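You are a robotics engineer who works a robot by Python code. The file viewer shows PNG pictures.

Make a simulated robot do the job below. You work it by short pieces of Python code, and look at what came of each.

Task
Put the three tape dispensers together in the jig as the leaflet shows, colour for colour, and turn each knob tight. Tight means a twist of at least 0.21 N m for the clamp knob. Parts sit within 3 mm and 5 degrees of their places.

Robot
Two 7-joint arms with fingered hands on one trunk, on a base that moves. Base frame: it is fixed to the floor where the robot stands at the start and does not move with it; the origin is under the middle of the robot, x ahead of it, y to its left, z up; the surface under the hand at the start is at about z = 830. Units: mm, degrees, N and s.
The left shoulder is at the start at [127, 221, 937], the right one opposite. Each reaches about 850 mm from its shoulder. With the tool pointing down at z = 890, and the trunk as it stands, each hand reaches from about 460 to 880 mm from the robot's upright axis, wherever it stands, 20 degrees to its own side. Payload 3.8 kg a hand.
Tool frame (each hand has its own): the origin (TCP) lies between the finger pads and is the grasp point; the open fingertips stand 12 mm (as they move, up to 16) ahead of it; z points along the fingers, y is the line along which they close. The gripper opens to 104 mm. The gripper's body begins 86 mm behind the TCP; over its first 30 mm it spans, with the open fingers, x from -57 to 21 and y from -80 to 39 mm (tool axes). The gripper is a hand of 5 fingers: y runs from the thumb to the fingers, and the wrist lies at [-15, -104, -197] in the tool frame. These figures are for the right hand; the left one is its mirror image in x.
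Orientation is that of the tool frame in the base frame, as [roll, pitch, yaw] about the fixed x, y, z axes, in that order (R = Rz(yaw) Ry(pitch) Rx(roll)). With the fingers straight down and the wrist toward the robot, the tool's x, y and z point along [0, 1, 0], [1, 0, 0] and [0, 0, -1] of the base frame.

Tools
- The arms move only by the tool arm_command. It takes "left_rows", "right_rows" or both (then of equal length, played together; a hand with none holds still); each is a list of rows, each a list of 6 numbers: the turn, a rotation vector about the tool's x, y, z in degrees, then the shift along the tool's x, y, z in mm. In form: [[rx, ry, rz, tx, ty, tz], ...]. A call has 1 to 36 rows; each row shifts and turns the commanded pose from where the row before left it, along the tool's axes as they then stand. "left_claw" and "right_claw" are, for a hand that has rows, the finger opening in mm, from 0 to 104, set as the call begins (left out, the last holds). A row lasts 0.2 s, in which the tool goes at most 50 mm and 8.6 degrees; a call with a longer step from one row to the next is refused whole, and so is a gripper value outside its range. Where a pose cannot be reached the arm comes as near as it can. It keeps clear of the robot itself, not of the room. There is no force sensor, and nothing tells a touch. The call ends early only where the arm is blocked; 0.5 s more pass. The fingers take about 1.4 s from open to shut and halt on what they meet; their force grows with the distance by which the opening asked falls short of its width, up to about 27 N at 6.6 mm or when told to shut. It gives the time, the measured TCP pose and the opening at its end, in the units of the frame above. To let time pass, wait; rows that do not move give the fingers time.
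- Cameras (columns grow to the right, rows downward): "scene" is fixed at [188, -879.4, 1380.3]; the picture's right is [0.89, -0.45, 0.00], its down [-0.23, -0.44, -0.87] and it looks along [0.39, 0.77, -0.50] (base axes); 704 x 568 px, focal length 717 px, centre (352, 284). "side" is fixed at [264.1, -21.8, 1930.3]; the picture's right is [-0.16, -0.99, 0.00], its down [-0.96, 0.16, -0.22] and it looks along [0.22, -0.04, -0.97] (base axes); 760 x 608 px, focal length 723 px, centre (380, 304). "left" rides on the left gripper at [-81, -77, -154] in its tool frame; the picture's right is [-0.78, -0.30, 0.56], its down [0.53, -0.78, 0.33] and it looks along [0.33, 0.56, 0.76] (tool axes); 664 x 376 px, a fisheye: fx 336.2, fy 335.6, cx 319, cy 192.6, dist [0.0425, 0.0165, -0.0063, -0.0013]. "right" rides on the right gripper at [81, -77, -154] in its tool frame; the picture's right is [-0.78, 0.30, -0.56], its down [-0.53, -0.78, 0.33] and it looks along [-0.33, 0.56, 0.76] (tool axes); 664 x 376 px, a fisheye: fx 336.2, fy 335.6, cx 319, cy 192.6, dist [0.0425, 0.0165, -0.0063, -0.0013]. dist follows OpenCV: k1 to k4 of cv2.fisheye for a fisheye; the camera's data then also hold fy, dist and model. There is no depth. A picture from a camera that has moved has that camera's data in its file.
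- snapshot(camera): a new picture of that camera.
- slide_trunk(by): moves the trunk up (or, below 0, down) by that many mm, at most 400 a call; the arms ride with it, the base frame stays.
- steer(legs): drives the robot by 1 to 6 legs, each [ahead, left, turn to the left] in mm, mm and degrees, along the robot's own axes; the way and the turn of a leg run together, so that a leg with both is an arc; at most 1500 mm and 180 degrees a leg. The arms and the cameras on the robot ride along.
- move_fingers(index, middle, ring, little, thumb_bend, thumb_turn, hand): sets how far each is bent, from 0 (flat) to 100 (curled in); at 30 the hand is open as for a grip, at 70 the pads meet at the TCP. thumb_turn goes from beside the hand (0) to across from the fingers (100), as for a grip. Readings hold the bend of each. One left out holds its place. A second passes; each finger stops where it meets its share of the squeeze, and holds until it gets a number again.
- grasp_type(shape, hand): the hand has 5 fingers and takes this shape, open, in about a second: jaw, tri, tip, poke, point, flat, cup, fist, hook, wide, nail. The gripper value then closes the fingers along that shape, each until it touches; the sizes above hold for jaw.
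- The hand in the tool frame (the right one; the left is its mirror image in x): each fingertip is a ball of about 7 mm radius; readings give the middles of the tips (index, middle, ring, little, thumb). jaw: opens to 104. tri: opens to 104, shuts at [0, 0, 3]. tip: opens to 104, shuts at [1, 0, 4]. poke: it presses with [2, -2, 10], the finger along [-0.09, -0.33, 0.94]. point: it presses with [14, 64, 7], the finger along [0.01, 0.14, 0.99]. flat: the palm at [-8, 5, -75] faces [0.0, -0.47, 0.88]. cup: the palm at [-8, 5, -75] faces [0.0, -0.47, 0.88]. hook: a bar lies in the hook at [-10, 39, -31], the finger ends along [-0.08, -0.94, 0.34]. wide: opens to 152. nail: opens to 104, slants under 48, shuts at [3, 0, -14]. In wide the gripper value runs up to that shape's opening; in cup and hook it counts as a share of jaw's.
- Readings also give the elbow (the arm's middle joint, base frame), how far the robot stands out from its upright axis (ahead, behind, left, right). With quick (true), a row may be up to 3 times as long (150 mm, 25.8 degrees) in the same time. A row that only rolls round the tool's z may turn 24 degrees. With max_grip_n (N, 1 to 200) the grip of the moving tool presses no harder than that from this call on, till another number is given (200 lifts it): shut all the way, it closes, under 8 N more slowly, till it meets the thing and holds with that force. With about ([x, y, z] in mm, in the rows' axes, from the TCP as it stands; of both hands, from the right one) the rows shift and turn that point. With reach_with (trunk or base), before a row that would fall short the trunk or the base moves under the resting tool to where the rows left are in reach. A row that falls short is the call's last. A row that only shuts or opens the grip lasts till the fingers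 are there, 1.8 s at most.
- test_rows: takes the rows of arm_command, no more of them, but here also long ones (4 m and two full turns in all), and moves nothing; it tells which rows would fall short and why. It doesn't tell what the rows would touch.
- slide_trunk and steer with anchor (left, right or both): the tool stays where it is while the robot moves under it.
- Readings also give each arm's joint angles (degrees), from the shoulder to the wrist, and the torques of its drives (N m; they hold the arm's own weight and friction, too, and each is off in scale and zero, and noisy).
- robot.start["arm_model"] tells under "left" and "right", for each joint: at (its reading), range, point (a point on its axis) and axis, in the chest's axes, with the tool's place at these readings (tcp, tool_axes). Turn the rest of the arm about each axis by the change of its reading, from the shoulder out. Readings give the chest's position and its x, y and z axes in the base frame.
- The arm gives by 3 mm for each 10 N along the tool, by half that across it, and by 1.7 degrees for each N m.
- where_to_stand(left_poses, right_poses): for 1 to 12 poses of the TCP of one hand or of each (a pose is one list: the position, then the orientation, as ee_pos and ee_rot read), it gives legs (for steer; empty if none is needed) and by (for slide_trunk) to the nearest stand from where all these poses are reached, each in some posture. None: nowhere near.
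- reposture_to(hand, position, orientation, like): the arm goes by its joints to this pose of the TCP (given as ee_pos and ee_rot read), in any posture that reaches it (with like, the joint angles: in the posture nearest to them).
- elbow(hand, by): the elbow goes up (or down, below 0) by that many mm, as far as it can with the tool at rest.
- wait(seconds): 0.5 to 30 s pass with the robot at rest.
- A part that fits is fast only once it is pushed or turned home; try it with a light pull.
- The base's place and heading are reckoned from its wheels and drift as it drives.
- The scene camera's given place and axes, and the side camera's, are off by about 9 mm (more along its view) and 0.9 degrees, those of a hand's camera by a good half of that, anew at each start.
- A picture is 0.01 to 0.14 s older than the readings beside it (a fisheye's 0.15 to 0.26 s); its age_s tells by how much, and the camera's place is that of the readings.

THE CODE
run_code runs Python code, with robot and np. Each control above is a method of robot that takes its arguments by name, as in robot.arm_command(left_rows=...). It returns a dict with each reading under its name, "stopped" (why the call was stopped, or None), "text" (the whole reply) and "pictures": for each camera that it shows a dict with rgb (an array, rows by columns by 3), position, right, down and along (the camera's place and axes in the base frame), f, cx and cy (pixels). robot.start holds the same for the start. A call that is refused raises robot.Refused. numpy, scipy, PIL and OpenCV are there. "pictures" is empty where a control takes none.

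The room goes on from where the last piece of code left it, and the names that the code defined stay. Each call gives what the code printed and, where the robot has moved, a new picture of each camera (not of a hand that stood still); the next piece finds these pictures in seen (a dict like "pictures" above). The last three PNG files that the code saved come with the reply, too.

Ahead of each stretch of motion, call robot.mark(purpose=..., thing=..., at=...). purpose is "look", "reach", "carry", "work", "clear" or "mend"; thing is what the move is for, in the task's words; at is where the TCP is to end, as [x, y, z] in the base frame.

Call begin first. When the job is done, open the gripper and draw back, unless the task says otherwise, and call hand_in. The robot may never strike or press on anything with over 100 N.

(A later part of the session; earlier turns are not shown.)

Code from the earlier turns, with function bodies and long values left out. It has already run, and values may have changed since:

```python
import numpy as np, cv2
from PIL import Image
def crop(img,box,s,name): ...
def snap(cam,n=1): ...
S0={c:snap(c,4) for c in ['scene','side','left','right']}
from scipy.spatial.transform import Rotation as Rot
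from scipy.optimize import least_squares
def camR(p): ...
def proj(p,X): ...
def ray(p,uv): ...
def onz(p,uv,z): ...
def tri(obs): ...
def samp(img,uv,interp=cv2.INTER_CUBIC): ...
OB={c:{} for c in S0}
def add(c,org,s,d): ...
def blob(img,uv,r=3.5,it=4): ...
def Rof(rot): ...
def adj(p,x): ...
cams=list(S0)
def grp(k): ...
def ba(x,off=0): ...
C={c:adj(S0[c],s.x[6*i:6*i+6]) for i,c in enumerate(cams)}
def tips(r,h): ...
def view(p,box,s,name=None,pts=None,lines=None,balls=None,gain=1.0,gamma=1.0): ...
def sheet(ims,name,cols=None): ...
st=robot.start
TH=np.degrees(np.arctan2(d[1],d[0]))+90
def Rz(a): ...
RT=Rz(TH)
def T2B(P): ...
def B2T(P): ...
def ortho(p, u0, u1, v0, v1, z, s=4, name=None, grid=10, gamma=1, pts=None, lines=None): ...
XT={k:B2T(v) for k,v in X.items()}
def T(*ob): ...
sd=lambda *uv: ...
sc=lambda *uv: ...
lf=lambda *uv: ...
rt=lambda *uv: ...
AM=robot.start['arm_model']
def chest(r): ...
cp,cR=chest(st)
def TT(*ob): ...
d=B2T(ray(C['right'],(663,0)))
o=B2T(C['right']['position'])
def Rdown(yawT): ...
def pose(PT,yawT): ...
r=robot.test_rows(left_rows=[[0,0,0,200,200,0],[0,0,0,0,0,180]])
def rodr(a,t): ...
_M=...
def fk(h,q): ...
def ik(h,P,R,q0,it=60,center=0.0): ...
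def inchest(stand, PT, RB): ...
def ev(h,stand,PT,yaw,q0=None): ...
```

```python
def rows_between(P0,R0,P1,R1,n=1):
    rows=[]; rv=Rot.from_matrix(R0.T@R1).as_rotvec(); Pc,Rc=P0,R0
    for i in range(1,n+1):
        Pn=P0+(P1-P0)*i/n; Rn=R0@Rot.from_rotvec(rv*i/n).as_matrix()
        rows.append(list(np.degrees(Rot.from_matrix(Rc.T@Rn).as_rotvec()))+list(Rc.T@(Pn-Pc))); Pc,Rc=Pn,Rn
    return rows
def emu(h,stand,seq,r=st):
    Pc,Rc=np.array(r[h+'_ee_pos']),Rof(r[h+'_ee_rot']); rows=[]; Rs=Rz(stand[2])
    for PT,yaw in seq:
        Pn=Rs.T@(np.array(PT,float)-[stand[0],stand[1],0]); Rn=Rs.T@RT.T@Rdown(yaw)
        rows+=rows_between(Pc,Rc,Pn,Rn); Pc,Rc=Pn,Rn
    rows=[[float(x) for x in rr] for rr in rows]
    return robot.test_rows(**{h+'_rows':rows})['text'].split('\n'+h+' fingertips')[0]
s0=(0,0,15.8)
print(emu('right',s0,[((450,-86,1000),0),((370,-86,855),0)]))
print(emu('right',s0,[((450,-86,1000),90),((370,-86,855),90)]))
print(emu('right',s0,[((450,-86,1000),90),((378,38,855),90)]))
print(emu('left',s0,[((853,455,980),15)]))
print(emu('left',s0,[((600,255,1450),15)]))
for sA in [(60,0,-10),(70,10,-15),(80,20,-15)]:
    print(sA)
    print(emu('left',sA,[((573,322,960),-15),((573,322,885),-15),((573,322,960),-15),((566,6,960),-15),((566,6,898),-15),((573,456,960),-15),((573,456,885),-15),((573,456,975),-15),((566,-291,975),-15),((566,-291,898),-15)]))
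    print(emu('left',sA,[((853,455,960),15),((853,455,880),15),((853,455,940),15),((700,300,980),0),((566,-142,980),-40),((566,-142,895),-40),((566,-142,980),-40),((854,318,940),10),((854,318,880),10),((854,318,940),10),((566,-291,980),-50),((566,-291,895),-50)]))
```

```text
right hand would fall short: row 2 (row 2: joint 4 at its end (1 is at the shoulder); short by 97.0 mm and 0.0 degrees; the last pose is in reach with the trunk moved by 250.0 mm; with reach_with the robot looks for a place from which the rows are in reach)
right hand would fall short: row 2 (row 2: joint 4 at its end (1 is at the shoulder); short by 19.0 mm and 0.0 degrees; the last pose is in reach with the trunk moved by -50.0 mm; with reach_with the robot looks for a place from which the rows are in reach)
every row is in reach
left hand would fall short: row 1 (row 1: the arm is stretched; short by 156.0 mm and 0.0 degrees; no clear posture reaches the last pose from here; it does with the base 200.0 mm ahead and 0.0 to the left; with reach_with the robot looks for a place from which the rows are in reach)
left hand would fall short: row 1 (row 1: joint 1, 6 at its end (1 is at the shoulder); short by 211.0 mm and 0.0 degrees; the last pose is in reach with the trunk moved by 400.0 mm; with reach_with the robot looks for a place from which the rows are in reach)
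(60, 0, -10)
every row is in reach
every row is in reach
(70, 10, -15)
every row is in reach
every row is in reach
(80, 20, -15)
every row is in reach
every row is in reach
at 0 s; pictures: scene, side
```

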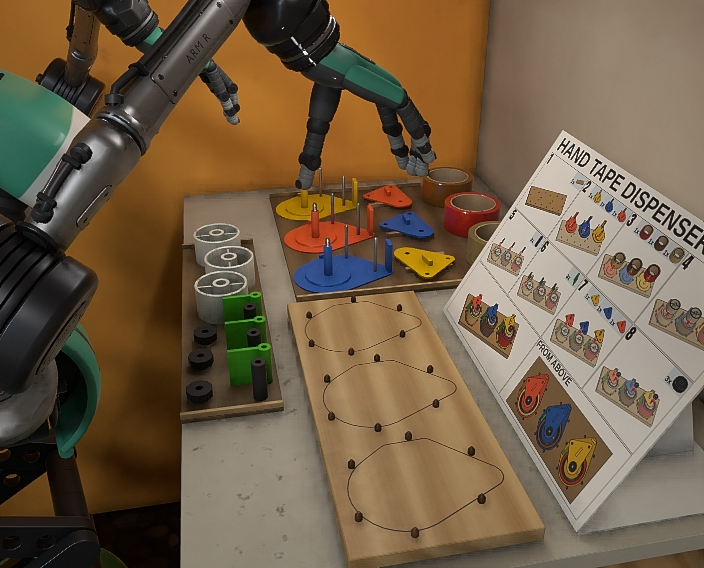

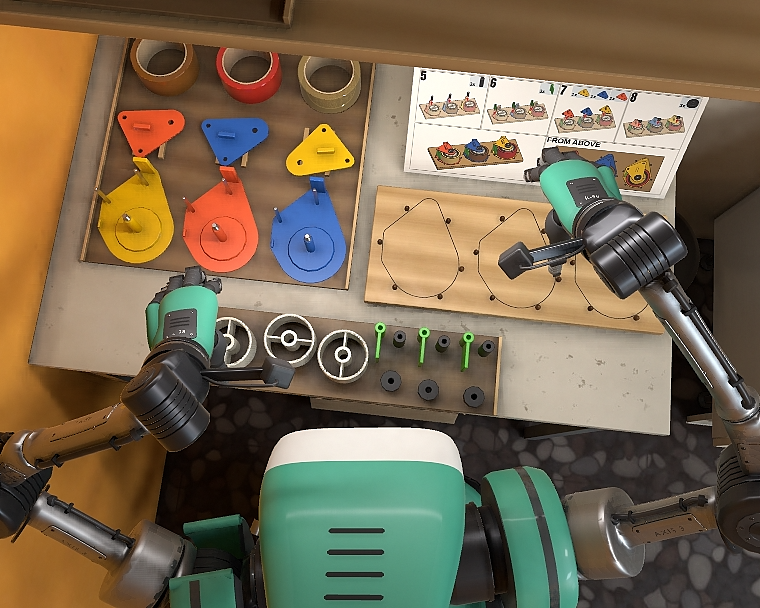

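```python
LOG=[]
def show(r,hs=('left','right')):
    if r.get('stopped'): print('STOPPED',r['stopped'])
    for h in hs:
        print(h,'T',B2T(r[h+'_ee_pos']).round(1),'rot',r[h+'_ee_rot'],'gap',r[h+'_finger_gap'],'elbowT',B2T(r[h+'_elbow']).round(0),'q',r[h+'_joint angles'])
    print('t',r['time_s'],'base',r['robot x, y, heading'],'chest',r['chest position'],r['chest axes'][0])
robot.mark(purpose='reach',thing='red dispenser body',at=[float(x) for x in st['left_ee_pos']])
r=robot.slide_trunk(by=100,anchor='both'); LOG.append(r); print(r['text']); show(r)
```

```text
time_s: 2.2
left_ee_pos: [443.2, 139.9, 1074.4]
left_ee_rot: [-180.0, 0.0, 90.0]
left_finger_gap: 103.8
left_shape: jaw
left_bend: [30.0, 30.0, 30.0, 30.0, 30.0, 97.0]
left_fingertips: [[-5.8, 58.2, 2.8], [10.6, 60.0, 4.0], [27.7, 60.4, -0.2], [42.3, 56.3, -18.9], [0.8, -59.3, 2.0]]
left_joint angles: [126.7, 55.3, -72.6, 125.0, 86.5, -99.2, 68.1]
left_joint torques: [12.02, -0.54, 5.21, -2.66, -0.77, 0.24, -0.05]
left_elbow: [249.5, 443.1, 1143.3]
right_ee_pos: [502.3, -262.9, 1121.9]
right_ee_rot: [-179.7, -0.1, 90.0]
right_finger_gap: 103.9
right_shape: jaw
right_bend: [30.0, 30.0, 30.0, 30.0, 30.0, 97.0]
right_fingertips: [[6.6, 57.8, 3.1], [-10.9, 58.0, 3.6], [-27.7, 58.4, -0.2], [-43.2, 57.5, -19.2], [-0.4, -58.8, 1.6]]
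right_joint angles: [6.8, 126.3, 35.7, 107.6, 111.0, -69.8, 37.7]
right_joint torques: [8.67, 6.79, 6.6, -4.91, -0.35, 0.48, -0.04]
right_elbow: [126.0, -445.9, 1245.8]
trunk travel left (down, up): [-150.0, 306.0]
robot x, y, heading: [-1.2, 0.4, -0.1]
stands out: [580.0, 316.0, 513.0, 526.0]
chest position: [40.5, -0.2, 1071.2]
chest axes: [[0.97, 0.0, -0.2432], [0.0, 1.0, 0.0], [0.2432, 0.0, 0.97]]
left T [ 388.5  255.  1074.4] rot [-180.0, 0.0, 90.0] gap 103.8 elbowT [ 120.  494. 1143.] q [126.7, 55.3, -72.6, 125.0, 86.5, -99.2, 68.1]
right T [ 554.8 -116.5 1121.9] rot [-179.7, -0.1, 90.0] gap 103.9 elbowT [ 242. -395. 1246.] q [6.8, 126.3, 35.7, 107.6, 111.0, -69.8, 37.7]
t 2.2 base [-1.2, 0.4, -0.1] chest [40.5, -0.2, 1071.2] [0.97, 0.0, -0.2432]
at 2 s; pictures: scene, side
```

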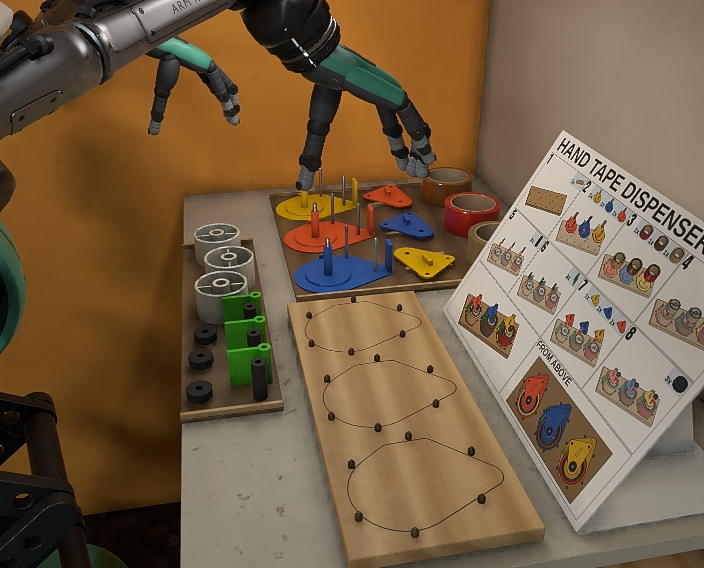

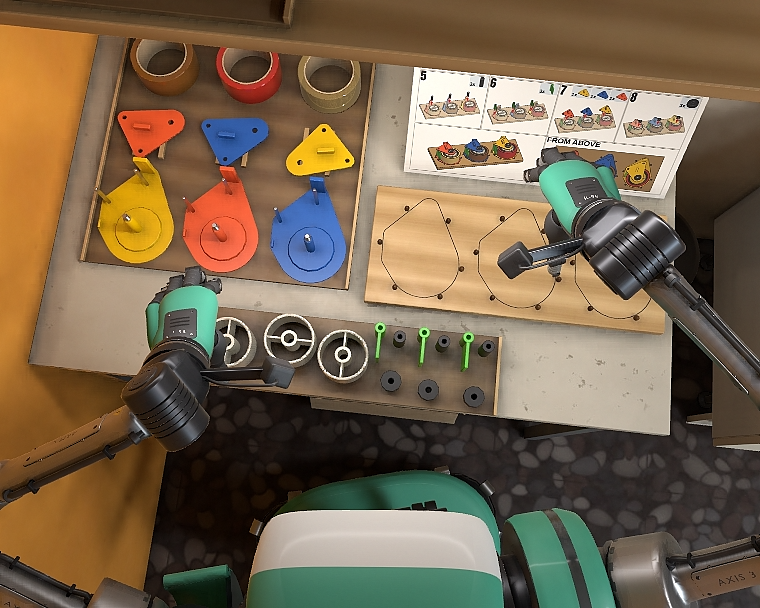

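```python
cp,cR=chest(r); st1=r
S1={c:snap(c,3) for c in ['scene','side','left','right']}
def fix(c,p):  # fixed camera with corrected pose
    q=dict(C[c]); q['rgb']=p['rgb']; return q
for z in (100,250,400):
    print(z,[onz(C['side'],uv,z).round(0).tolist() for uv in [(440,468),(400,470),(350,477),(295,494),(255,527),(488,487),(498,520)]])
view(fix('side',S1['side']),(220,370,620,560),3.8,'a.png',gamma=.6)
view(S1['left'],(330,220,664,376),4.4,'b.png',gamma=.5)
view(fix('scene',S1['scene']),(0,380,200,568),5,'c.png',gamma=.5)
print(S1['left']['position'],S1['right']['position'])
```

```text
100 [[219.0, -176.0, 100.0], [231.0, -78.0, 100.0], [235.0, 46.0, 100.0], [217.0, 185.0, 100.0], [156.0, 292.0, 100.0], [155.0, -284.0, 100.0], [75.0, -293.0, 100.0]]
250 [[223.0, -164.0, 250.0], [234.0, -74.0, 250.0], [237.0, 40.0, 250.0], [221.0, 168.0, 250.0], [165.0, 266.0, 250.0], [164.0, -263.0, 250.0], [90.0, -271.0, 250.0]]
400 [[227.0, -152.0, 400.0], [237.0, -70.0, 400.0], [240.0, 34.0, 400.0], [225.0, 150.0, 400.0], [174.0, 240.0, 400.0], [173.0, -242.0, 400.0], [106.0, -250.0, 400.0]]
[ 367.6   60.1 1229.6] [ 426.9 -181.2 1275. ]
at 2 s; pictures: a.png, b.png, c.png
```

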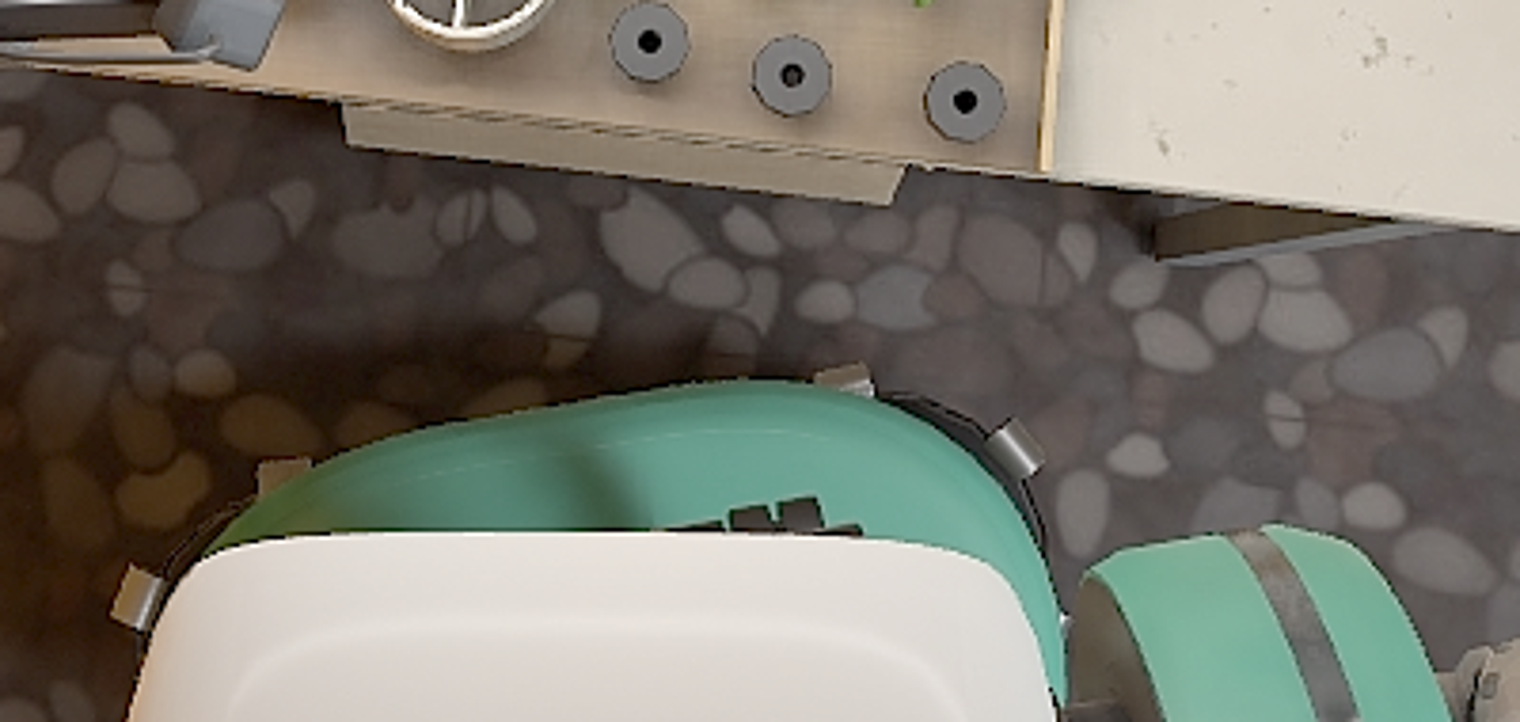

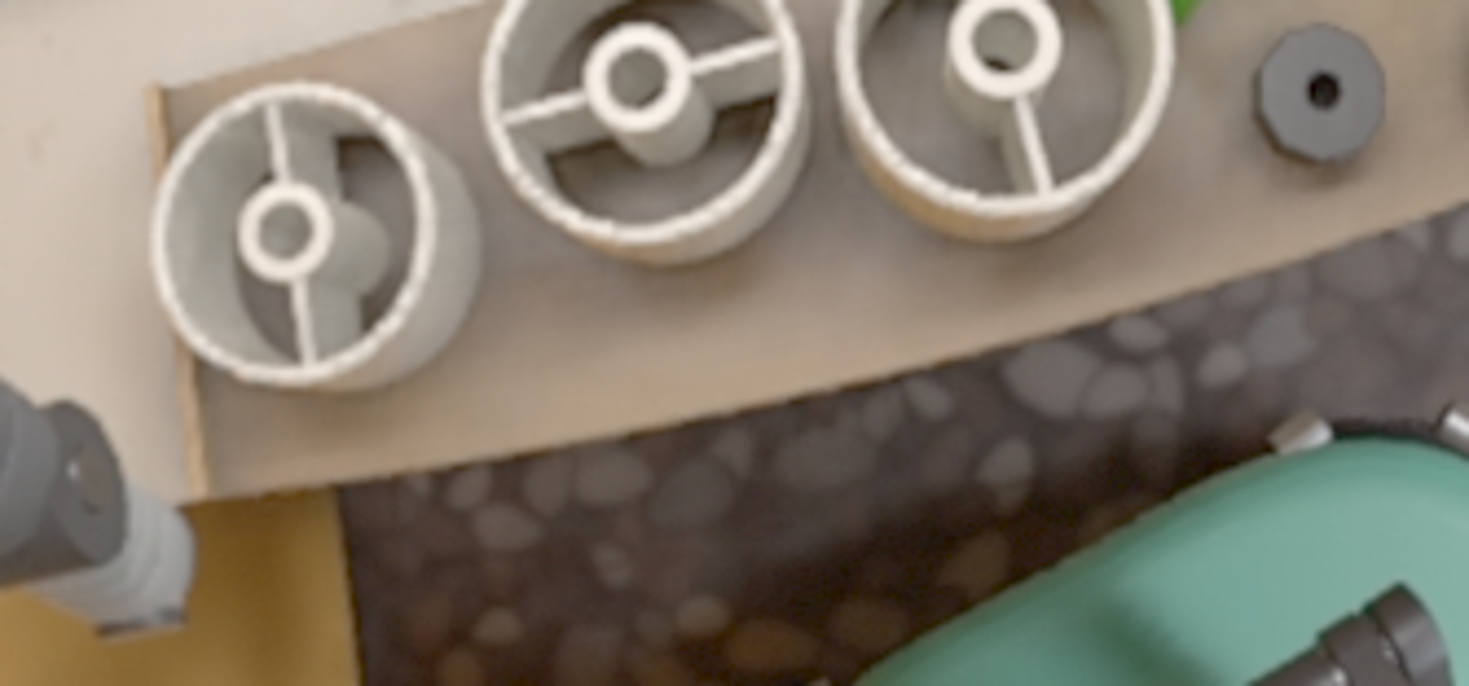

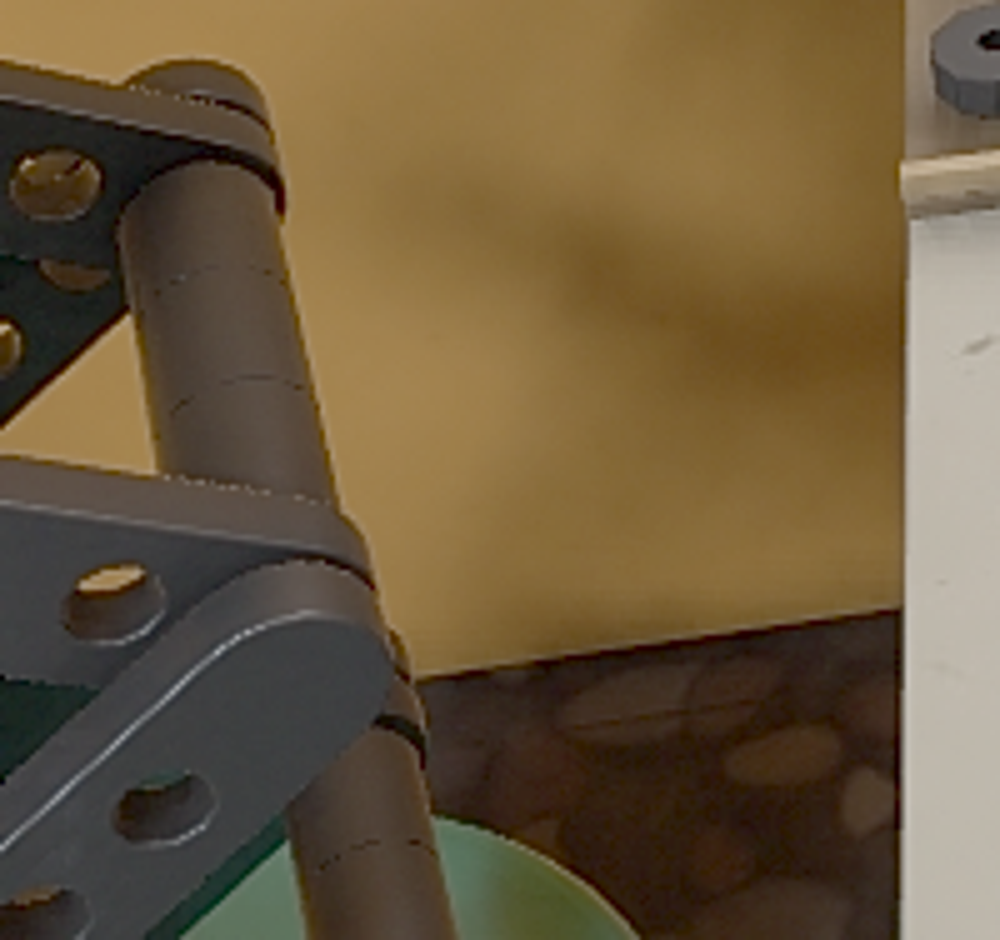

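```python
def T3(h,sA,seq): print('   ',emu(h,sA,seq,st1)[:230])
for sA in [(60,15,-25),(50,20,-20),(40,30,-28),(60,40,-15)]:
    print(sA)
    T3('left',sA,[((573,322,960),-15),((573,322,885),-15),((573,322,960),-15),((566,6,960),-15),((566,6,898),-15),((573,456,960),-15),((573,456,885),-15),((573,456,975),-15),((566,-291,975),-15),((566,-291,898),-15)])
    T3('left',sA,[((853,455,960),15),((853,455,880),15),((853,455,940),15),((700,300,980),0),((566,-142,980),-40),((566,-142,895),-40),((566,-142,980),-40),((854,318,940),10),((854,318,880),10),((854,318,940),10),((566,-291,980),-50),((566,-291,895),-50)])
    T3('left',sA,[((745,475,950),0),((745,475,860),0),((745,475,950),0),((605,19,950),-90),((744,338,950),0),((605,-130,950),-90),((731,180,950),-81),((731,180,860),-81),((605,-279,950),0)])
    for yaw in (0,30,60,90):
        T3('right',sA,[((500,-86,1000),yaw),((369,-86,950),yaw),((369,-86,855),yaw),((369,-86,950),yaw),((378,38,950),yaw),((378,38,855),yaw),((378,38,950),yaw),((405,283,950),yaw),((405,283,880),yaw)])
```

```text
(60, 15, -25)
    every row is in reach
    every row is in reach
    every row is in reach
    right hand would fall short: row 1, 2, 3, 4, 5, 6, 7, 8, 9 (row 1: joint 2 at its end (1 is at the shoulder); short by 84.0 mm and 5.0 degrees; no clear posture reaches the last pose from here; it does with the base -141.0 mm ahea
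    right hand would fall short: row 1, 2, 5, 6, 7, 8, 9 (row 1: joint 2 at its end (1 is at the shoulder); short by 49.0 mm and 7.0 degrees; no clear posture reaches the last pose from here; it does with the base -71.0 mm ahead and 7
    right hand would fall short: row 1, 2, 5, 6, 7, 8, 9 (row 1: joint 2 at its end (1 is at the shoulder); short by 46.0 mm and 11.0 degrees; no clear posture reaches the last pose from here; it does with the base -71.0 mm ahead and 
    right hand would fall short: row 1, 2, 5, 6, 7, 8, 9 (row 1: joint 2 at its end (1 is at the shoulder); short by 69.0 mm and 20.0 degrees; no clear posture reaches the last pose from here; it does with the base 0.0 mm ahead and 10
(50, 20, -20)
    every row is in reach
    every row is in reach
    every row is in reach
    right hand would fall short: row 1, 2, 3, 4, 5, 6, 7, 8, 9 (row 1: joint 2 at its end (1 is at the shoulder); short by 46.0 mm and 3.0 degrees; no clear posture reaches the last pose from here; it does with the base 0.0 mm ahead a
    right hand would fall short: row 1, 3, 5, 6, 7, 8, 9 (row 1: joint 2 at its end (1 is at the shoulder); short by 6.0 mm and 1.0 degrees; no clear posture reaches the last pose from here; it does with the base -71.0 mm ahead and 71
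    right hand would fall short: row 1, 5, 6, 7, 8, 9 (row 1: joint 2 at its end (1 is at the shoulder); short by 8.0 mm and 2.0 degrees; no clear posture reaches the last pose from here; it does with the base 0.0 mm ahead and 100.0 t
    right hand would fall short: row 1, 2, 5, 6, 7, 8, 9 (row 1: joint 2 at its end (1 is at the shoulder); short by 36.0 mm and 11.0 degrees; no clear posture reaches the last pose from here; it does with the base 71.0 mm ahead and 7
(40, 30, -28)
    every row is in reach
    every row is in reach
    every row is in reach
    right hand would fall short: row 1, 2, 3, 4, 5, 6, 7, 8, 9 (row 1: joint 2 at its end (1 is at the shoulder); short by 105.0 mm and 8.0 degrees; no clear posture reaches the last pose from here; it does with the base -141.0 mm ahe
    right hand would fall short: row 1, 2, 5, 6, 7, 8, 9 (row 1: joint 2 at its end (1 is at the shoulder); short by 75.0 mm and 11.0 degrees; no clear posture reaches the last pose from here; it does with the base -71.0 mm ahead and 
    right hand would fall short: row 1, 2, 5, 6, 7, 8, 9 (row 1: joint 2 at its end (1 is at the shoulder); short by 73.0 mm and 16.0 degrees; no clear posture reaches the last pose from here; it does with the base 0.0 mm ahead and 10
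    right hand would fall short: row 1, 2, 3, 4, 5, 6, 7, 8, 9 (row 1: joint 2 at its end (1 is at the shoulder); short by 94.0 mm and 28.0 degrees; no clear posture reaches the last pose from here; it does with the base 0.0 mm ahead 
(60, 40, -15)
    every row is in reach
    every row is in reach
    every row is in reach
    right hand would fall short: row 2, 3, 4, 5, 6, 7, 8, 9 (row 2: joint 4 at its end (1 is at the shoulder); short by 28.0 mm and 0.0 degrees; no clear posture reaches the last pose from here; it does with the base -71.0 mm ahead an
    right hand would fall short: row 2, 3, 4, 5, 6, 7, 8, 9 (row 2: joint 4 at its end (1 is at the shoulder); short by 23.0 mm and 0.0 degrees; the last pose is in reach with the trunk moved by 100.0 mm; with reach_with the robot loo
    right hand would fall short: row 5, 6, 7, 8, 9 (row 5: joint 2 at its end (1 is at the shoulder); short by 4.0 mm and 0.0 degrees; another posture of the arm reaches the last pose; with reach_with the robot looks for a place from 
    right hand would fall short: row 5, 6, 7, 8, 9 (row 5: joint 2 at its end (1 is at the shoulder); short by 12.0 mm and 0.0 degrees; another posture of the arm reaches the last pose; with reach_with the robot looks for a place from
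at 2 s; pictures: scene, side
```

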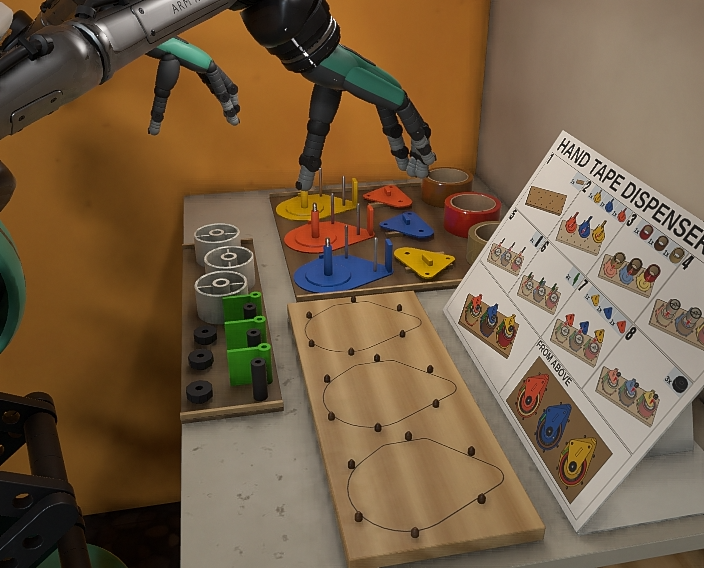

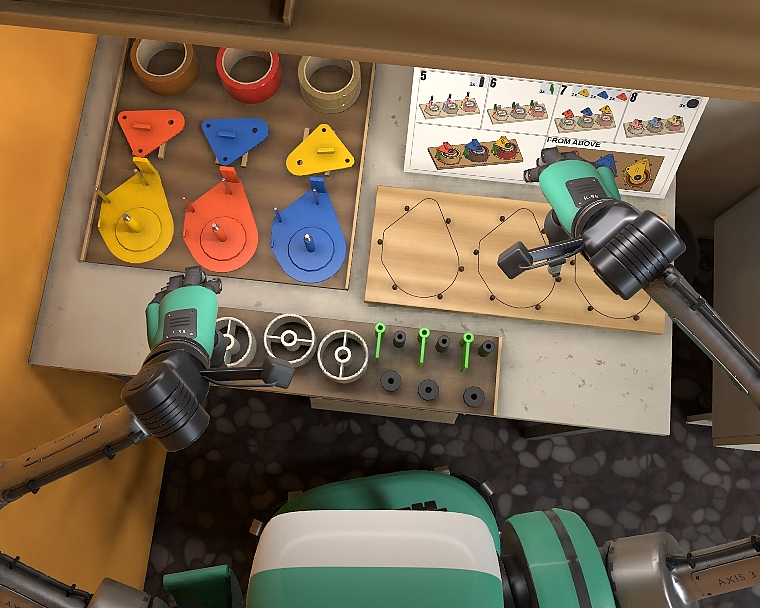

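```python
def leg_to(r,stand):
    x,y,hd=r['robot x, y, heading']; tgt=T2B([stand[0],stand[1],0]); d=Rz(-hd)@(tgt-[x,y,0]); th=np.radians(stand[2]+TH-hd)
    V=np.array([[np.sin(th)/th,-(1-np.cos(th))/th],[(1-np.cos(th))/th,np.sin(th)/th]])
    a=np.linalg.solve(V,d[:2]); return [float(a[0]),float(a[1]),float(np.degrees(th))]
leg=leg_to(st1,(55,20,-24)); print(leg)
PICS=[]   # stored hand-camera pictures: (hand, stand index, reading, picture)
PICS.append(('left',0,st,S0['left'])); PICS.append(('right',0,st,S0['right']))
PICS.append(('left',0,st1,S1['left'])); PICS.append(('right',0,st1,S1['right']))
robot.mark(purpose='reach',thing='blue dispenser body',at=[float(x) for x in T2B([571,183,950])])
r=robot.steer(legs=[leg]); LOG.append(r); show(r)
```

```text
[55.77258029676669, 24.46290205144013, -39.66463479449681]
left T [ 517.4  -34.1 1076.7] rot [180.0, 0.0, 50.1] gap 103.8 elbowT [ 465.  321. 1144.] q [126.9, 55.3, -72.5, 124.9, 86.6, -99.3, 68.1]
right T [ 406.5 -425.8 1124.1] rot [180.0, 0.0, 49.9] gap 103.9 elbowT [ -13. -438. 1243.] q [7.0, 126.3, 35.8, 107.6, 111.1, -69.9, 37.6]
t 4.5 base [56.6, 2.2, -39.9] chest [88.8, -21.3, 1071.5] [0.7434, -0.6231, -0.2431]
at 4 s; pictures: scene, right, left, side
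```

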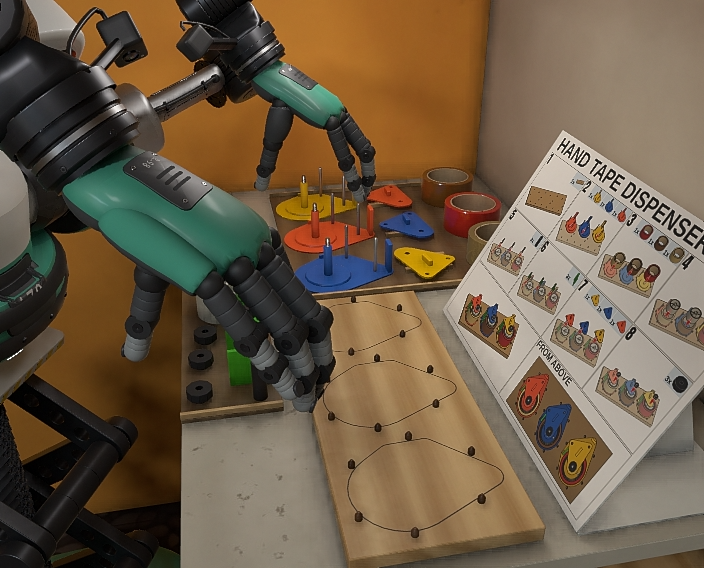

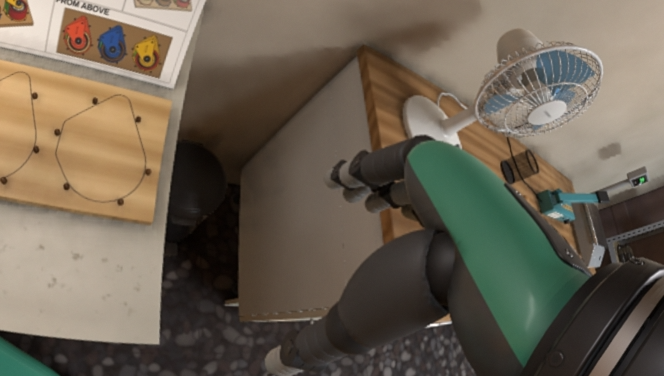

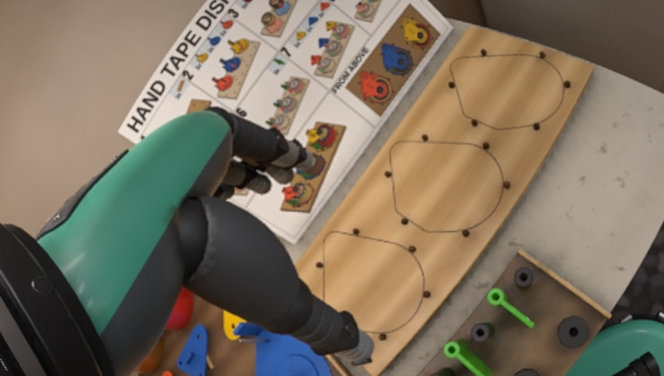

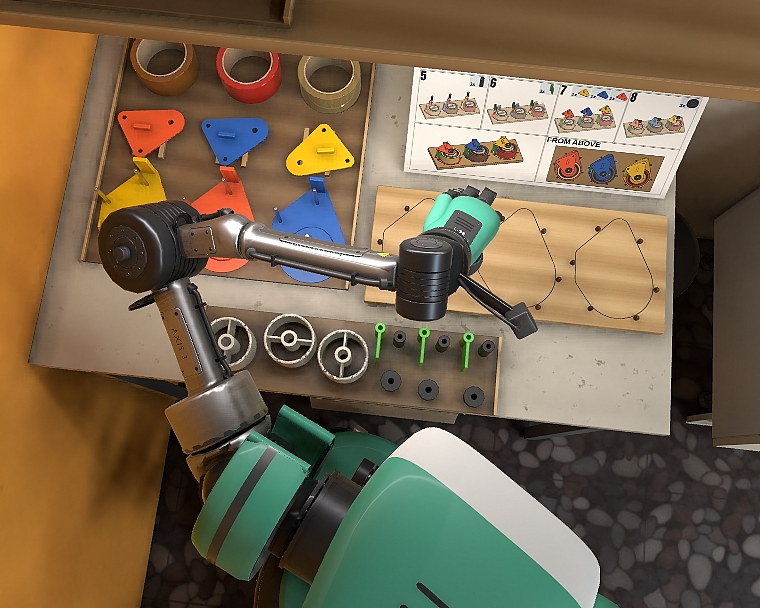

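```python
cur=r
def toT(p,Rw=RT.T,tw=np.zeros(3)):
    q={k:v for k,v in p.items() if k!='all'}; q['position']=Rw@p['position']+tw
    M=Rot.from_matrix((Rw@camR(p).T)).as_matrix()
    q['right'],q['down'],q['along']=M.T; return q
def adjc(p,x):   # correction in the camera's own frame
    q=dict(p); M=camR(p).T; q['position']=p['position']+M@x[:3]; M=M@Rot.from_rotvec(np.radians(x[3:6])).as_matrix(); q['right'],q['down'],q['along']=M.T; return q
def Wof(w): return Rz(w[2]-TH),np.array([w[0],w[1],0.])
G=dict(fix={c:np.zeros(6) for c in('scene','side')},E={h:np.zeros(6) for h in('left','right')},W={0:np.zeros(3),1:np.zeros(3)},X={k:v.copy() for k,v in XT.items()})
FIX0={c:toT(S0[c]) for c in('scene','side')}
for c in FIX0: G['fix'][c]=least_squares(lambda x:(proj(adjc(FIX0[c],x),np.array(list(XT.values())))-proj(toT(C[c]),np.array(list(XT.values())))).ravel(),np.zeros(6)).x
for c in('left','right'):
    vis=np.array([XT[k] for k in OB[c]]); G['E'][c]=least_squares(lambda x:(proj(adjc(toT(S0[c]),x),vis)-proj(toT(C[c]),vis)).ravel(),np.zeros(6)).x
STAND=1
def cam(c,p=None,stand=None):
    if c in FIX0:
        q=adjc(FIX0[c],G['fix'][c]); 
        if p is not None: q['rgb']=p['rgb']
        return q
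    return adjc(toT(p,*Wof(G['W'][STAND if stand is None else stand])),G['E'][c])
RAD={'p':4.2,'F':3.4,'R':3.4,'K':4,'c':3.4}
GONE=set()
def detect(p,keys=None,search=4,shift=(0,0)):
    out={}; g=p['rgb'].astype(np.float32).max(2); Hh,Ww=g.shape
    for k in (keys or G['X']):
        if k[0] not in RAD or k in GONE: continue
        P=G['X'][k]; dv=P-p['position']
        if dv@p['along']<0.3*np.linalg.norm(dv): continue
        uv=proj(p,P)+shift; rp=RAD[k[0]]*p['f']/np.linalg.norm(dv); r=rp*1.5+1.2
        if min(uv)<r+1 or uv[0]>Ww-r-1 or uv[1]>Hh-r-1: continue
        a=np.arange(-search,search+.01,.5); DX,DY=np.meshgrid(a,a); t=np.linspace(0,2*np.pi,12,endpoint=False)
        ring=lambda rr,c:np.stack([samp(g,np.stack([c[0]+rr*np.cos(x),c[1]+rr*np.sin(x)],-1),cv2.INTER_LINEAR) for x in t])
        cc=(DX+uv[0],DY+uv[1]); sc=np.percentile(ring(r,cc),20,axis=0)/(ring(rp*.35,cc).mean(0)+3)
        i=np.unravel_index(sc.argmax(),sc.shape)
        if sc[i]<(1.7 if k[0]=='p' else 1.45): continue
        u=blob(p['rgb'],(cc[0][i],cc[1][i]),r)
        if not np.isfinite(u).all() or np.linalg.norm(u-[cc[0][i],cc[1][i]])>1.2+.15*rp: continue
        rg=ring(r,(np.array([[u[0]]]),np.array([[u[1]]]))).ravel()
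        if k[0]=='p' and rg.min()<.55*np.median(rg): continue
        out[k]=u
    return out
OBS=[]  # dict(c,stand,p(raw),ob,n)
for c in('scene','side'): OBS.append(dict(c=c,ob=dict(OB[c])))
for c in('left','right'): OBS.append(dict(c=c,stand=0,p=S0[c],ob=dict(OB[c]),n=np.zeros(6)))
for c in cams:
    d=detect(cam(c,S0[c],0),search=2); e=np.array([d[k]-OB[c][k] for k in d if k in OB[c]]); print(c,len(d),e.mean(0),e.std(0))
S2={c:snap(c,3) for c in cams}
for c in('left','right','side'):
    p=cam(c,S2[c]); d=detect(p,search=7 if c!='side' else 2); print(c,{k:(d[k]-proj(p,G['X'][k])).round(1).tolist() for k in d})
```

```text
scene 16 [0.18 0.41] [0.23 0.24]
side 29 [0.06 0.32] [0.29 0.21]
left 16 [0.2  0.45] [0.22 0.28]
right 25 [0.12 0.43] [0.22 0.24]
left {'F2': [4.6, 0.4], 'F3': [5.3, 0.1], 'K3': [5.1, -0.6], 'R2': [5.0, 0.1], 'R3': [5.0, -0.5], 'p1a': [3.0, -0.3], 'p1b': [3.1, -0.2], 'p1c': [3.4, -0.4], 'p1d': [3.9, -0.3], 'p1e': [3.8, -0.1], 'p2a': [3.3, -0.8], 'p2b': [3.4, -1.0], 'p2c': [3.7, -0.6], 'p2d': [3.8, -0.7], 'p2e': [4.1, -0.9], 'p2f': [3.7, -1.1], 'p3a': [3.3, -1.3], 'p3b': [2.8, -0.7], 'p3c': [2.9, -0.4], 'p3d': [3.1, -1.0], 'p3e': [3.8, -1.4], 'p3f': [3.5, -1.2]}
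right {'p2b': [1.5, 1.7], 'p2c': [1.7, 1.7], 'p3a': [1.7, 1.6], 'p3b': [1.0, 1.5], 'p3c': [0.7, 1.4], 'p3d': [1.7, 1.2], 'p3e': [2.3, 1.4], 'p3f': [2.0, 1.7]}
side {'F1': [0.0, 0.3], 'F2': [0.0, 0.2], 'F3': [0.0, 0.3], 'K1': [-0.1, 0.2], 'K2': [0.0, 0.2], 'K3': [0.2, 0.3], 'R1': [0.0, 0.3], 'R2': [0.1, 0.2], 'R3': [0.1, 0.2], 'cbA': [0.2, 0.4], 'cbB': [0.1, 0.2], 'cbC': [-0.1, 0.1], 'crA': [-0.1, 0.3], 'crB': [0.0, 0.3], 'crC': [0.1, 0.1], 'cyA': [0.2, 0.4], 'cyB': [-0.2, 0.2], 'cyC': [0.1, 0.2], 'p1a': [0.3, 0.7], 'p1f': [0.6, 0.6], 'p2b': [-0.5, 0.9], 'p3b': [-0.8, 0.8], 'p3c': [-1.1, 0.6], 'p3d': [-0.5, 0.0], 'p3e': [0.4, 0.3]}
at 4 s; pictures: none, as the robot has not moved
```

```python
MB=np.array([.14,.38])
OBS=[]
for c in cams:
    ob={k:v+MB for k,v in OB[c].items()}; d=detect(cam(c,S0[c],0),search=2)
    ob.update({k:v for k,v in d.items() if k in ob and np.linalg.norm(v-ob[k])<.9})
    if c=='side': ob.update({k:v for k,v in detect(cam(c,S2[c]),search=2).items() if k[:2]=='p3' or k=='p2b'})
    OBS.append(dict(c=c,ob=ob) if c in FIX0 else dict(c=c,stand=0,p={k:v for k,v in S0[c].items() if k!='all'},ob=ob,n=np.zeros(6)))
def addobs(c,p,search=4,stand=None):
    stand=STAND if stand is None else stand
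    q=cam(c,p,stand); d=detect(q,search=search)
    if len(d)>=3:
        e=np.array([d[k]-proj(q,G['X'][k]) for k in d]); m=np.median(e,0)
        d={k:v for (k,v),x in zip(d.items(),e) if np.linalg.norm(x-m)<2.5}
        OBS.append(dict(c=c,stand=stand,p={k:v for k,v in p.items() if k!='all'},ob=d,n=np.zeros(6)))
        print('obs',c,len(d),'median px err',m.round(2))
        return OBS[-1]
for c in('left','right'): addobs(c,S1[c],2,0); addobs(c,S2[c],7)
from scipy.sparse import lil_matrix
SN=np.array([.35]*3+[.08]*3)
def calib(verbose=True):
    ks=list(G['X']); ki={k:i for i,k in enumerate(ks)}; Ws=[k for k in G['W'] if k>0]; HO=[o for o in OBS if 'p' in o]
    x0=np.concatenate([G['fix']['scene'],G['fix']['side'],G['E']['left'],G['E']['right']]+[G['W'][k] for k in Ws]+[G['X'][k] for k in ks]+[o['n'] for o in HO])
    iX=24+3*len(Ws); iN=iX+3*len(ks); ci={'scene':0,'side':6,'left':12,'right':18}
    def res(x,sp=None):
        r=[]; Xa=x[iX:iN].reshape(-1,3); j=0; row=0
        def put(v,cols):
            nonlocal row
            r.append(v)
            if sp is not None: sp.append((row,len(v),cols))
            row+=len(v)
        for o in OBS:
            c=o['c']; idx=[ki[k] for k in o['ob']]; cols=list(range(ci[c],ci[c]+6))
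            if 'p' in o:
                w=np.zeros(3)
                if o['stand']>0: a=24+3*Ws.index(o['stand']); w=x[a:a+3]; cols+=[a,a+1,a+2]
                n=x[iN+6*j:iN+6*j+6]; nc=list(range(iN+6*j,iN+6*j+6)); cols+=nc; j+=1
                q=adjc(adjc(toT(o['p'],*Wof(w)),x[ci[c]:ci[c]+6]),n); put(n/SN,nc)
            else: q=adjc(FIX0[c],x[ci[c]:ci[c]+6])
            e=(proj(q,Xa[idx])-np.array(list(o['ob'].values())))/.25
            if sp is None: r.append(e.ravel())
            else:
                for ii,ee in zip(idx,e): put(ee,cols+[iX+3*ii,iX+3*ii+1,iX+3*ii+2])
        put(x[:24]/np.array(([5.2]*3+[.52]*3)*2+([3]*3+[.3]*3)*2),list(range(24)))
        put(x[24:iX]/np.tile([10,10,1.],len(Ws)),list(range(24,iX)))
        for g in 'cptHFRKJ':
            ii=[i for i,k in enumerate(ks) if k[0]==g]; z=Xa[ii,2]; put((z-z.mean())/.15,[iX+3*i+2 for i in ii])
        return np.concatenate(r)
    sp=[]; r0=res(x0,sp); A=lil_matrix((len(r0),len(x0)),dtype=int)
    for a,n,cols in sp:
        for i in range(a,a+n): A[i,cols]=1
    from scipy.optimize._numdiff import approx_derivative, group_columns
    A=A.tocsr(); gr=group_columns(A); x=x0.copy()
    for it in range(8):
        r=res(x); J=approx_derivative(res,x,method='2-point',abs_step=1e-4,sparsity=(A,gr),f0=r).toarray(); w=1/(1+(r/2)**2)
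        N=J.T@(J*w[:,None])+1e-6*np.eye(len(x)); x=x-np.linalg.solve(N,J.T@(w*r))
    G['fix']['scene'],G['fix']['side'],G['E']['left'],G['E']['right']=x[:24].reshape(4,6)
    for i,k in enumerate(Ws): G['W'][k]=x[24+3*i:27+3*i]
    for k in ks: G['X'][k]=x[iX+3*ki[k]:iX+3*ki[k]+3]
    for j,o in enumerate(HO): o['n']=x[iN+6*j:iN+6*j+6]
    sd=np.sqrt(np.diag(np.linalg.inv(N)))
    if verbose:
        print('rms',np.sqrt(np.mean(res(x)**2)).round(2),'E',G['E'],'sd',sd[12:24],'W',G['W'],'sd',sd[24:iX]); print('p1a',G['X']['p1a'],'sd',sd[iX+3*ki['p1a']:][:3],'last n',[o['n'].round(2).tolist() for o in HO[-3:]])
calib()
```

```text
obs left 17 median px err [1.12 0.64]
obs left 22 median px err [ 3.69 -0.61]
obs right 26 median px err [0.29 0.22]
obs right 8 median px err [1.67 1.56]
rms 0.64 E {'left': array([ 1.36,  2.31,  3.4 , -0.33,  0.15, -0.25]), 'right': array([ 3.1 , -1.7 , -1.54,  0.3 ,  0.5 , -0.09])} sd [1.99 2.22 2.26 0.13 0.1  0.15 2.07 1.96 2.07 0.13 0.13 0.14] W {0: array([0., 0., 0.]), 1: array([ 3.4 ,  2.25, -0.05])} sd [1.63 1.97 0.09]
p1a [648.02  39.66 859.09] sd [2.58 2.22 3.24] last n [[-0.01, 0.06, 0.4, -0.08, -0.02, 0.03], [0.3, -0.03, -0.29, 0.05, 0.01, -0.01], [0.11, 0.15, -0.08, -0.03, 0.01, -0.05]]
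at 4 s; pictures: none, as the robot has not moved
```

```python
D0=np.array([[0,1,0],[1,0,0],[0,0,-1.]])
def RD(yaw): return Rz(yaw)@D0
def poseT(r,h):
    Rw,tw=Wof(G['W'][STAND]); return Rw@np.array(r[h+'_ee_pos'])+tw,Rw@Rof(r[h+'_ee_rot'])
def yawtilt(R): return np.array([np.degrees(np.arctan2(R[1,1],R[0,1])),np.degrees(R[0,2]),np.degrees(R[1,2])])
def toB(P):
    Rw,tw=Wof(G['W'][STAND]); return Rw.T@(np.array(P,float)-tw)
def tipsT(r,h):
    P,R=poseT(r,h); return np.array(r[h+'_fingertips'])@R.T+P
CMD={}
def sync(h): CMD[h]=(np.array(cur[h+'_ee_pos']),Rof(cur[h+'_ee_rot']))
def cmdT(h):
    Rw,tw=Wof(G['W'][STAND]); return Rw@CMD[h][0]+tw,Rw@CMD[h][1]
sync('left'); sync('right')
def path(h,wps,v=45,w=8,blend=40,slow_end=None):
    # wps: list of (P, yaw or R) in the table frame
    P0,R0=cmdT(h); Ps=[P0]+[np.array(p,float) for p,_ in wps]; Rs=[R0]+[RD(a) if np.isscalar(a) else a for _,a in wps]
    from scipy.spatial.transform import Slerp
    n=len(Ps); L=[max(np.linalg.norm(Ps[i+1]-Ps[i]),1e-6) for i in range(n-1)]
    sl=Slerp(np.arange(n),Rot.from_matrix(np.array(Rs))); tt=np.linspace(0,n-1,200*(n-1)+1)
    Pd=np.stack([np.interp(tt,np.arange(n),np.array(Ps)[:,j]) for j in range(3)],1)
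    for i in range(1,n-1):
        b=blend[i-1] if np.ndim(blend) else blend
        fa=min(.5,b/L[i-1]); fb=min(.5,b/L[i]); m=(tt>i-fa)&(tt<i+fb)
        if b>0:
            u=((tt[m]-(i-fa))/(fa+fb))[:,None]; A=Ps[i]+(Ps[i-1]-Ps[i])*fa; B=Ps[i]+(Ps[i+1]-Ps[i])*fb
            Pd[m]=(1-u)**2*A+2*u*(1-u)*Ps[i]+u*u*B
    Rd=sl(tt); vv=np.array(v,float)[np.minimum(tt[1:]-1e-9,n-2).astype(int)] if np.ndim(v) else v
    ds=np.maximum(np.linalg.norm(np.diff(Pd,axis=0),axis=1)/vv,np.degrees((Rd[:-1].inv()*Rd[1:]).magnitude())/w)+1e-9
    S=np.r_[0,np.cumsum(ds)]; tot=S[-1]
    N=max(1,int(np.ceil(tot+1.0))) if tot>.35 else 1
    st_=np.ones(N); 
    if N>=3: st_[0]=.55; st_[-1]=.45
    sq=np.cumsum(st_)/st_.sum()*tot; tq=np.clip(np.interp(sq,S,tt),0,n-1)
    return [(np.array([np.interp(t,tt,Pd[:,j]) for j in range(3)]),sl(t).as_matrix()) for t in tq]
def torows(h,poses):
    Pc,Rc=cmdT(h); rows=[]
    for Pn,Rn in poses:
        rows.append([float(x) for x in np.r_[np.degrees(Rot.from_matrix(Rc.T@Rn).as_rotvec()),Rc.T@(Pn-Pc)]]); Pc,Rc=Pn,Rn
    return rows
def mark(purpose,thing,P): robot.mark(purpose=purpose,thing=thing,at=[float(round(x,1)) for x in toB(P)])
def state(h):
    P,R=poseT(cur,h); Pc,Rc=cmdT(h)
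    print(h,'P',P.round(1),'yaw/tilt',yawtilt(R).round(2),'meas-cmd',(P-Pc).round(2),np.degrees(Rot.from_matrix(R@Rc.T).as_rotvec()).round(2),'gap',cur[h+'_finger_gap'],'elb',B2T(cur[h+'_elbow']).round(0),'q',np.round(cur[h+'_joint angles']),'t',cur['time_s'])
def run(plans,claw={},test=True,**kw):
    global cur
    N=max(len(p) for p in plans.values()); args={}
    for h,p in plans.items():
        p=p+[p[-1]]*(N-len(p)); args[h+'_rows']=torows(h,p)
    if test:
        t=robot.test_rows(**args)['text']
        if 'every row is in reach' not in t: raise Exception(t)
    for h,c in claw.items(): args[h+'_claw']=float(c)
    cur=robot.arm_command(**args,**kw); LOG.append(cur); Rw,tw=Wof(G['W'][STAND])
    for h,p in plans.items(): CMD[h]=(Rw.T@(p[-1][0]-tw),Rw.T@p[-1][1])
    if cur['stopped']: print('STOPPED:',cur['stopped'])
    print(N,'rows',end=' ')
    for h in plans: state(h)
    return cur
def go(h,wps,claw=None,v=45,w=8,blend=40,test=True,**kw): return run({h:path(h,wps,v,w,blend)},{} if claw is None else {h:claw},test,**kw)
def grip(h,claw,**kw):
    r=run({h:[cmdT(h)]},{h:claw},False,**kw); print('tips',r[h+'_fingertips'],'bend',r[h+'_bend']); return r
def bodypose(A,Cc):
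    # spindle place and yaw from the two pin tops
    a0,c0=np.array([76,0.]),np.array([40,54.5]); ang=np.degrees(np.arctan2(*(Cc-A)[1::-1])-np.arctan2(*(c0-a0)[::-1]))
    return (A[:2]+Cc[:2])/2-Rz(ang)[:2,:2]@(a0+c0)/2,ang
for b in 'bry': print(b,bodypose(G['X']['t'+b+'A'],G['X']['t'+b+'C']))
Pb=bodypose(G['X']['tbA'],G['X']['tbC'])[0]
mark('reach','blue dispenser body',[*Pb,881])
go('left',[([*Pb,975],-5),([*Pb,935],-5)],claw=42)
```

```text
b (array([570.61, 181.3 ]), np.float64(-0.15060840288305266))
r (array([571.67, 319.37]), np.float64(-0.31802951894746767))
y (array([572.09, 452.48]), np.float64(0.053302818547272944))
8 rows left P [570.5 181.8 934.3] yaw/tilt [-5.18  0.09 -0.11] meas-cmd [-0.14  0.48 -0.7 ] [-0.11 -0.09 -0.18] gap 43.5 elb [ 290.  474. 1060.] q [111. 106. -79. 143.  72. -81.  56.] t 7.0
at 7 s; pictures: scene, left, side
```

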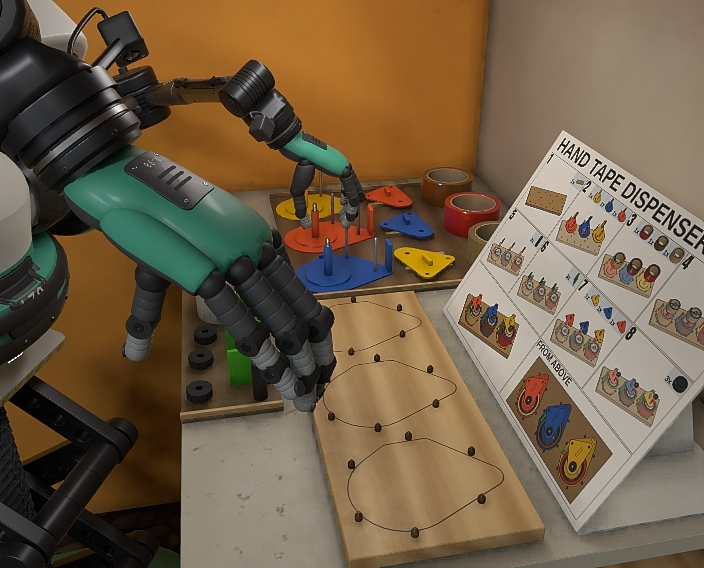

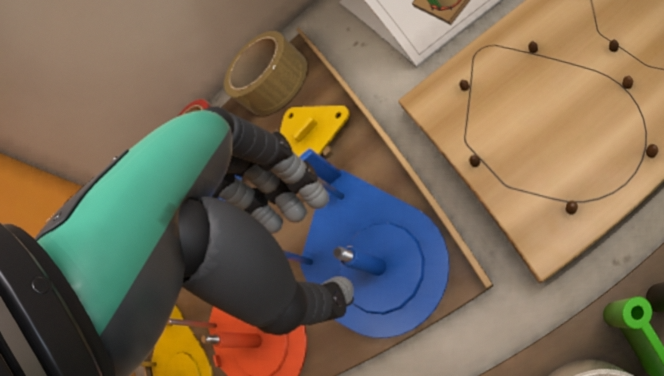

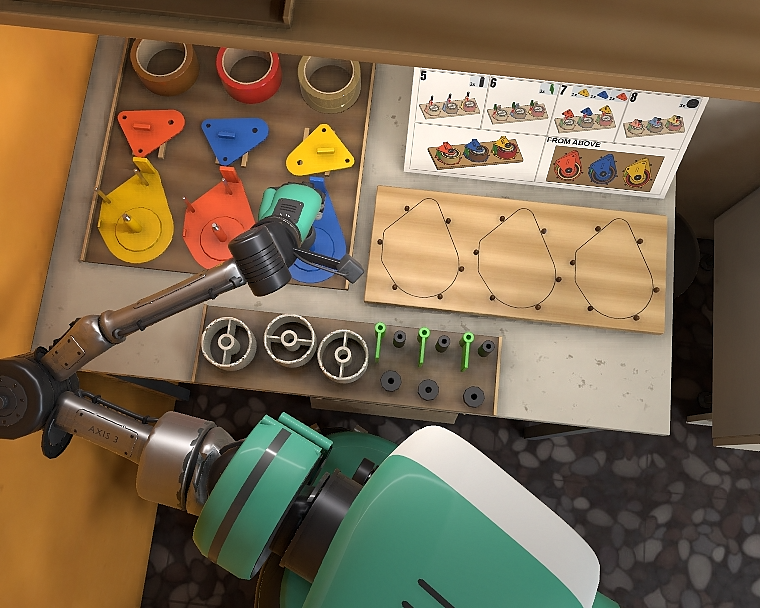

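```python
def look(hs=('left',),fixed=('scene','side'),n=2,add=True,search=4):
    global V
    V={}
    for c in fixed: V[c]=cam(c,snap(c,n))
    for h in hs:
        raw=snap(h,n); V['raw'+h]=raw; o=addobs(h,raw,search) if add else None; V['o'+h]=o; V[h]=cam(h,raw)
    return V
def recam():
    for c in list(V):
        if c in FIX0: V[c]=cam(c,V[c])
        elif c in('left','right'):
            V[c]=cam(c,V['raw'+c])
            if V['o'+c] is not None: V[c]=adjc(V[c],V['o'+c]['n'])
look(); calib(); recam()
def circ(c,r,n=48,R=np.eye(3)):
    t=np.linspace(0,2*np.pi,n+1); return np.array(c,float)+np.stack([r*np.cos(t),r*np.sin(t),0*t],1)@R.T
def around(p,P,mm,px=700,**kw):
    uv=proj(p,np.array(P,float)); k=mm*p['f']/np.linalg.norm(P-p['position']); k=int(k)
    return view(p,(uv[0]-k,uv[1]-k,uv[0]+k,uv[1]+k),px/2/k,**kw)
Pb=bodypose(G['X']['tbA'],G['X']['tbC'])[0]; print(Pb,poseT(cur,'left')[0],cur['left_fingertips'])
L=[circ([*Pb,847.5],36),circ([*Pb,847.5],6.5),circ([*Pb,896],6.5),circ([*Pb,907],3.5)]
sheet([around(V['left'],np.array([*Pb,915]),65,800,lines=L,balls=tipsT(cur,'left')),around(V['scene'],np.array([*Pb,905]),75,800,lines=L,balls=tipsT(cur,'left'))],'a.png')
```

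```text
obs left 6 median px err [-3.22 -1.67]
rms 0.64 E {'left': array([-0.28,  5.59,  4.85, -0.27,  0.18, -0.14]), 'right': array([ 0.54, -1.45, -2.24,  0.23,  0.52,  0.02])} sd [1.68 1.78 2.07 0.11 0.09 0.13 1.9  1.78 2.05 0.12 0.12 0.12] W {0: array([0., 0., 0.]), 1: array([ 0.27, -0.39,  0.03])} sd [0.96 1.26 0.08]
p1a [647.18  41.55 856.03] sd [2.4  2.05 2.44] last n [[0.29, -0.02, -0.3, 0.05, 0.01, -0.02], [0.09, 0.12, -0.06, -0.04, 0.01, -0.02], [0.15, 0.13, -0.05, -0.09, 0.03, -0.0]]
[569.98 184.12] [567.11 179.88 934.3 ] [[-5.8, 28.1, 4.0], [11.5, 28.4, 3.5], [27.1, 29.8, -0.7], [42.4, 30.9, -11.7], [0.2, -29.4, 3.1]]
at 7 s; pictures: a.png
```

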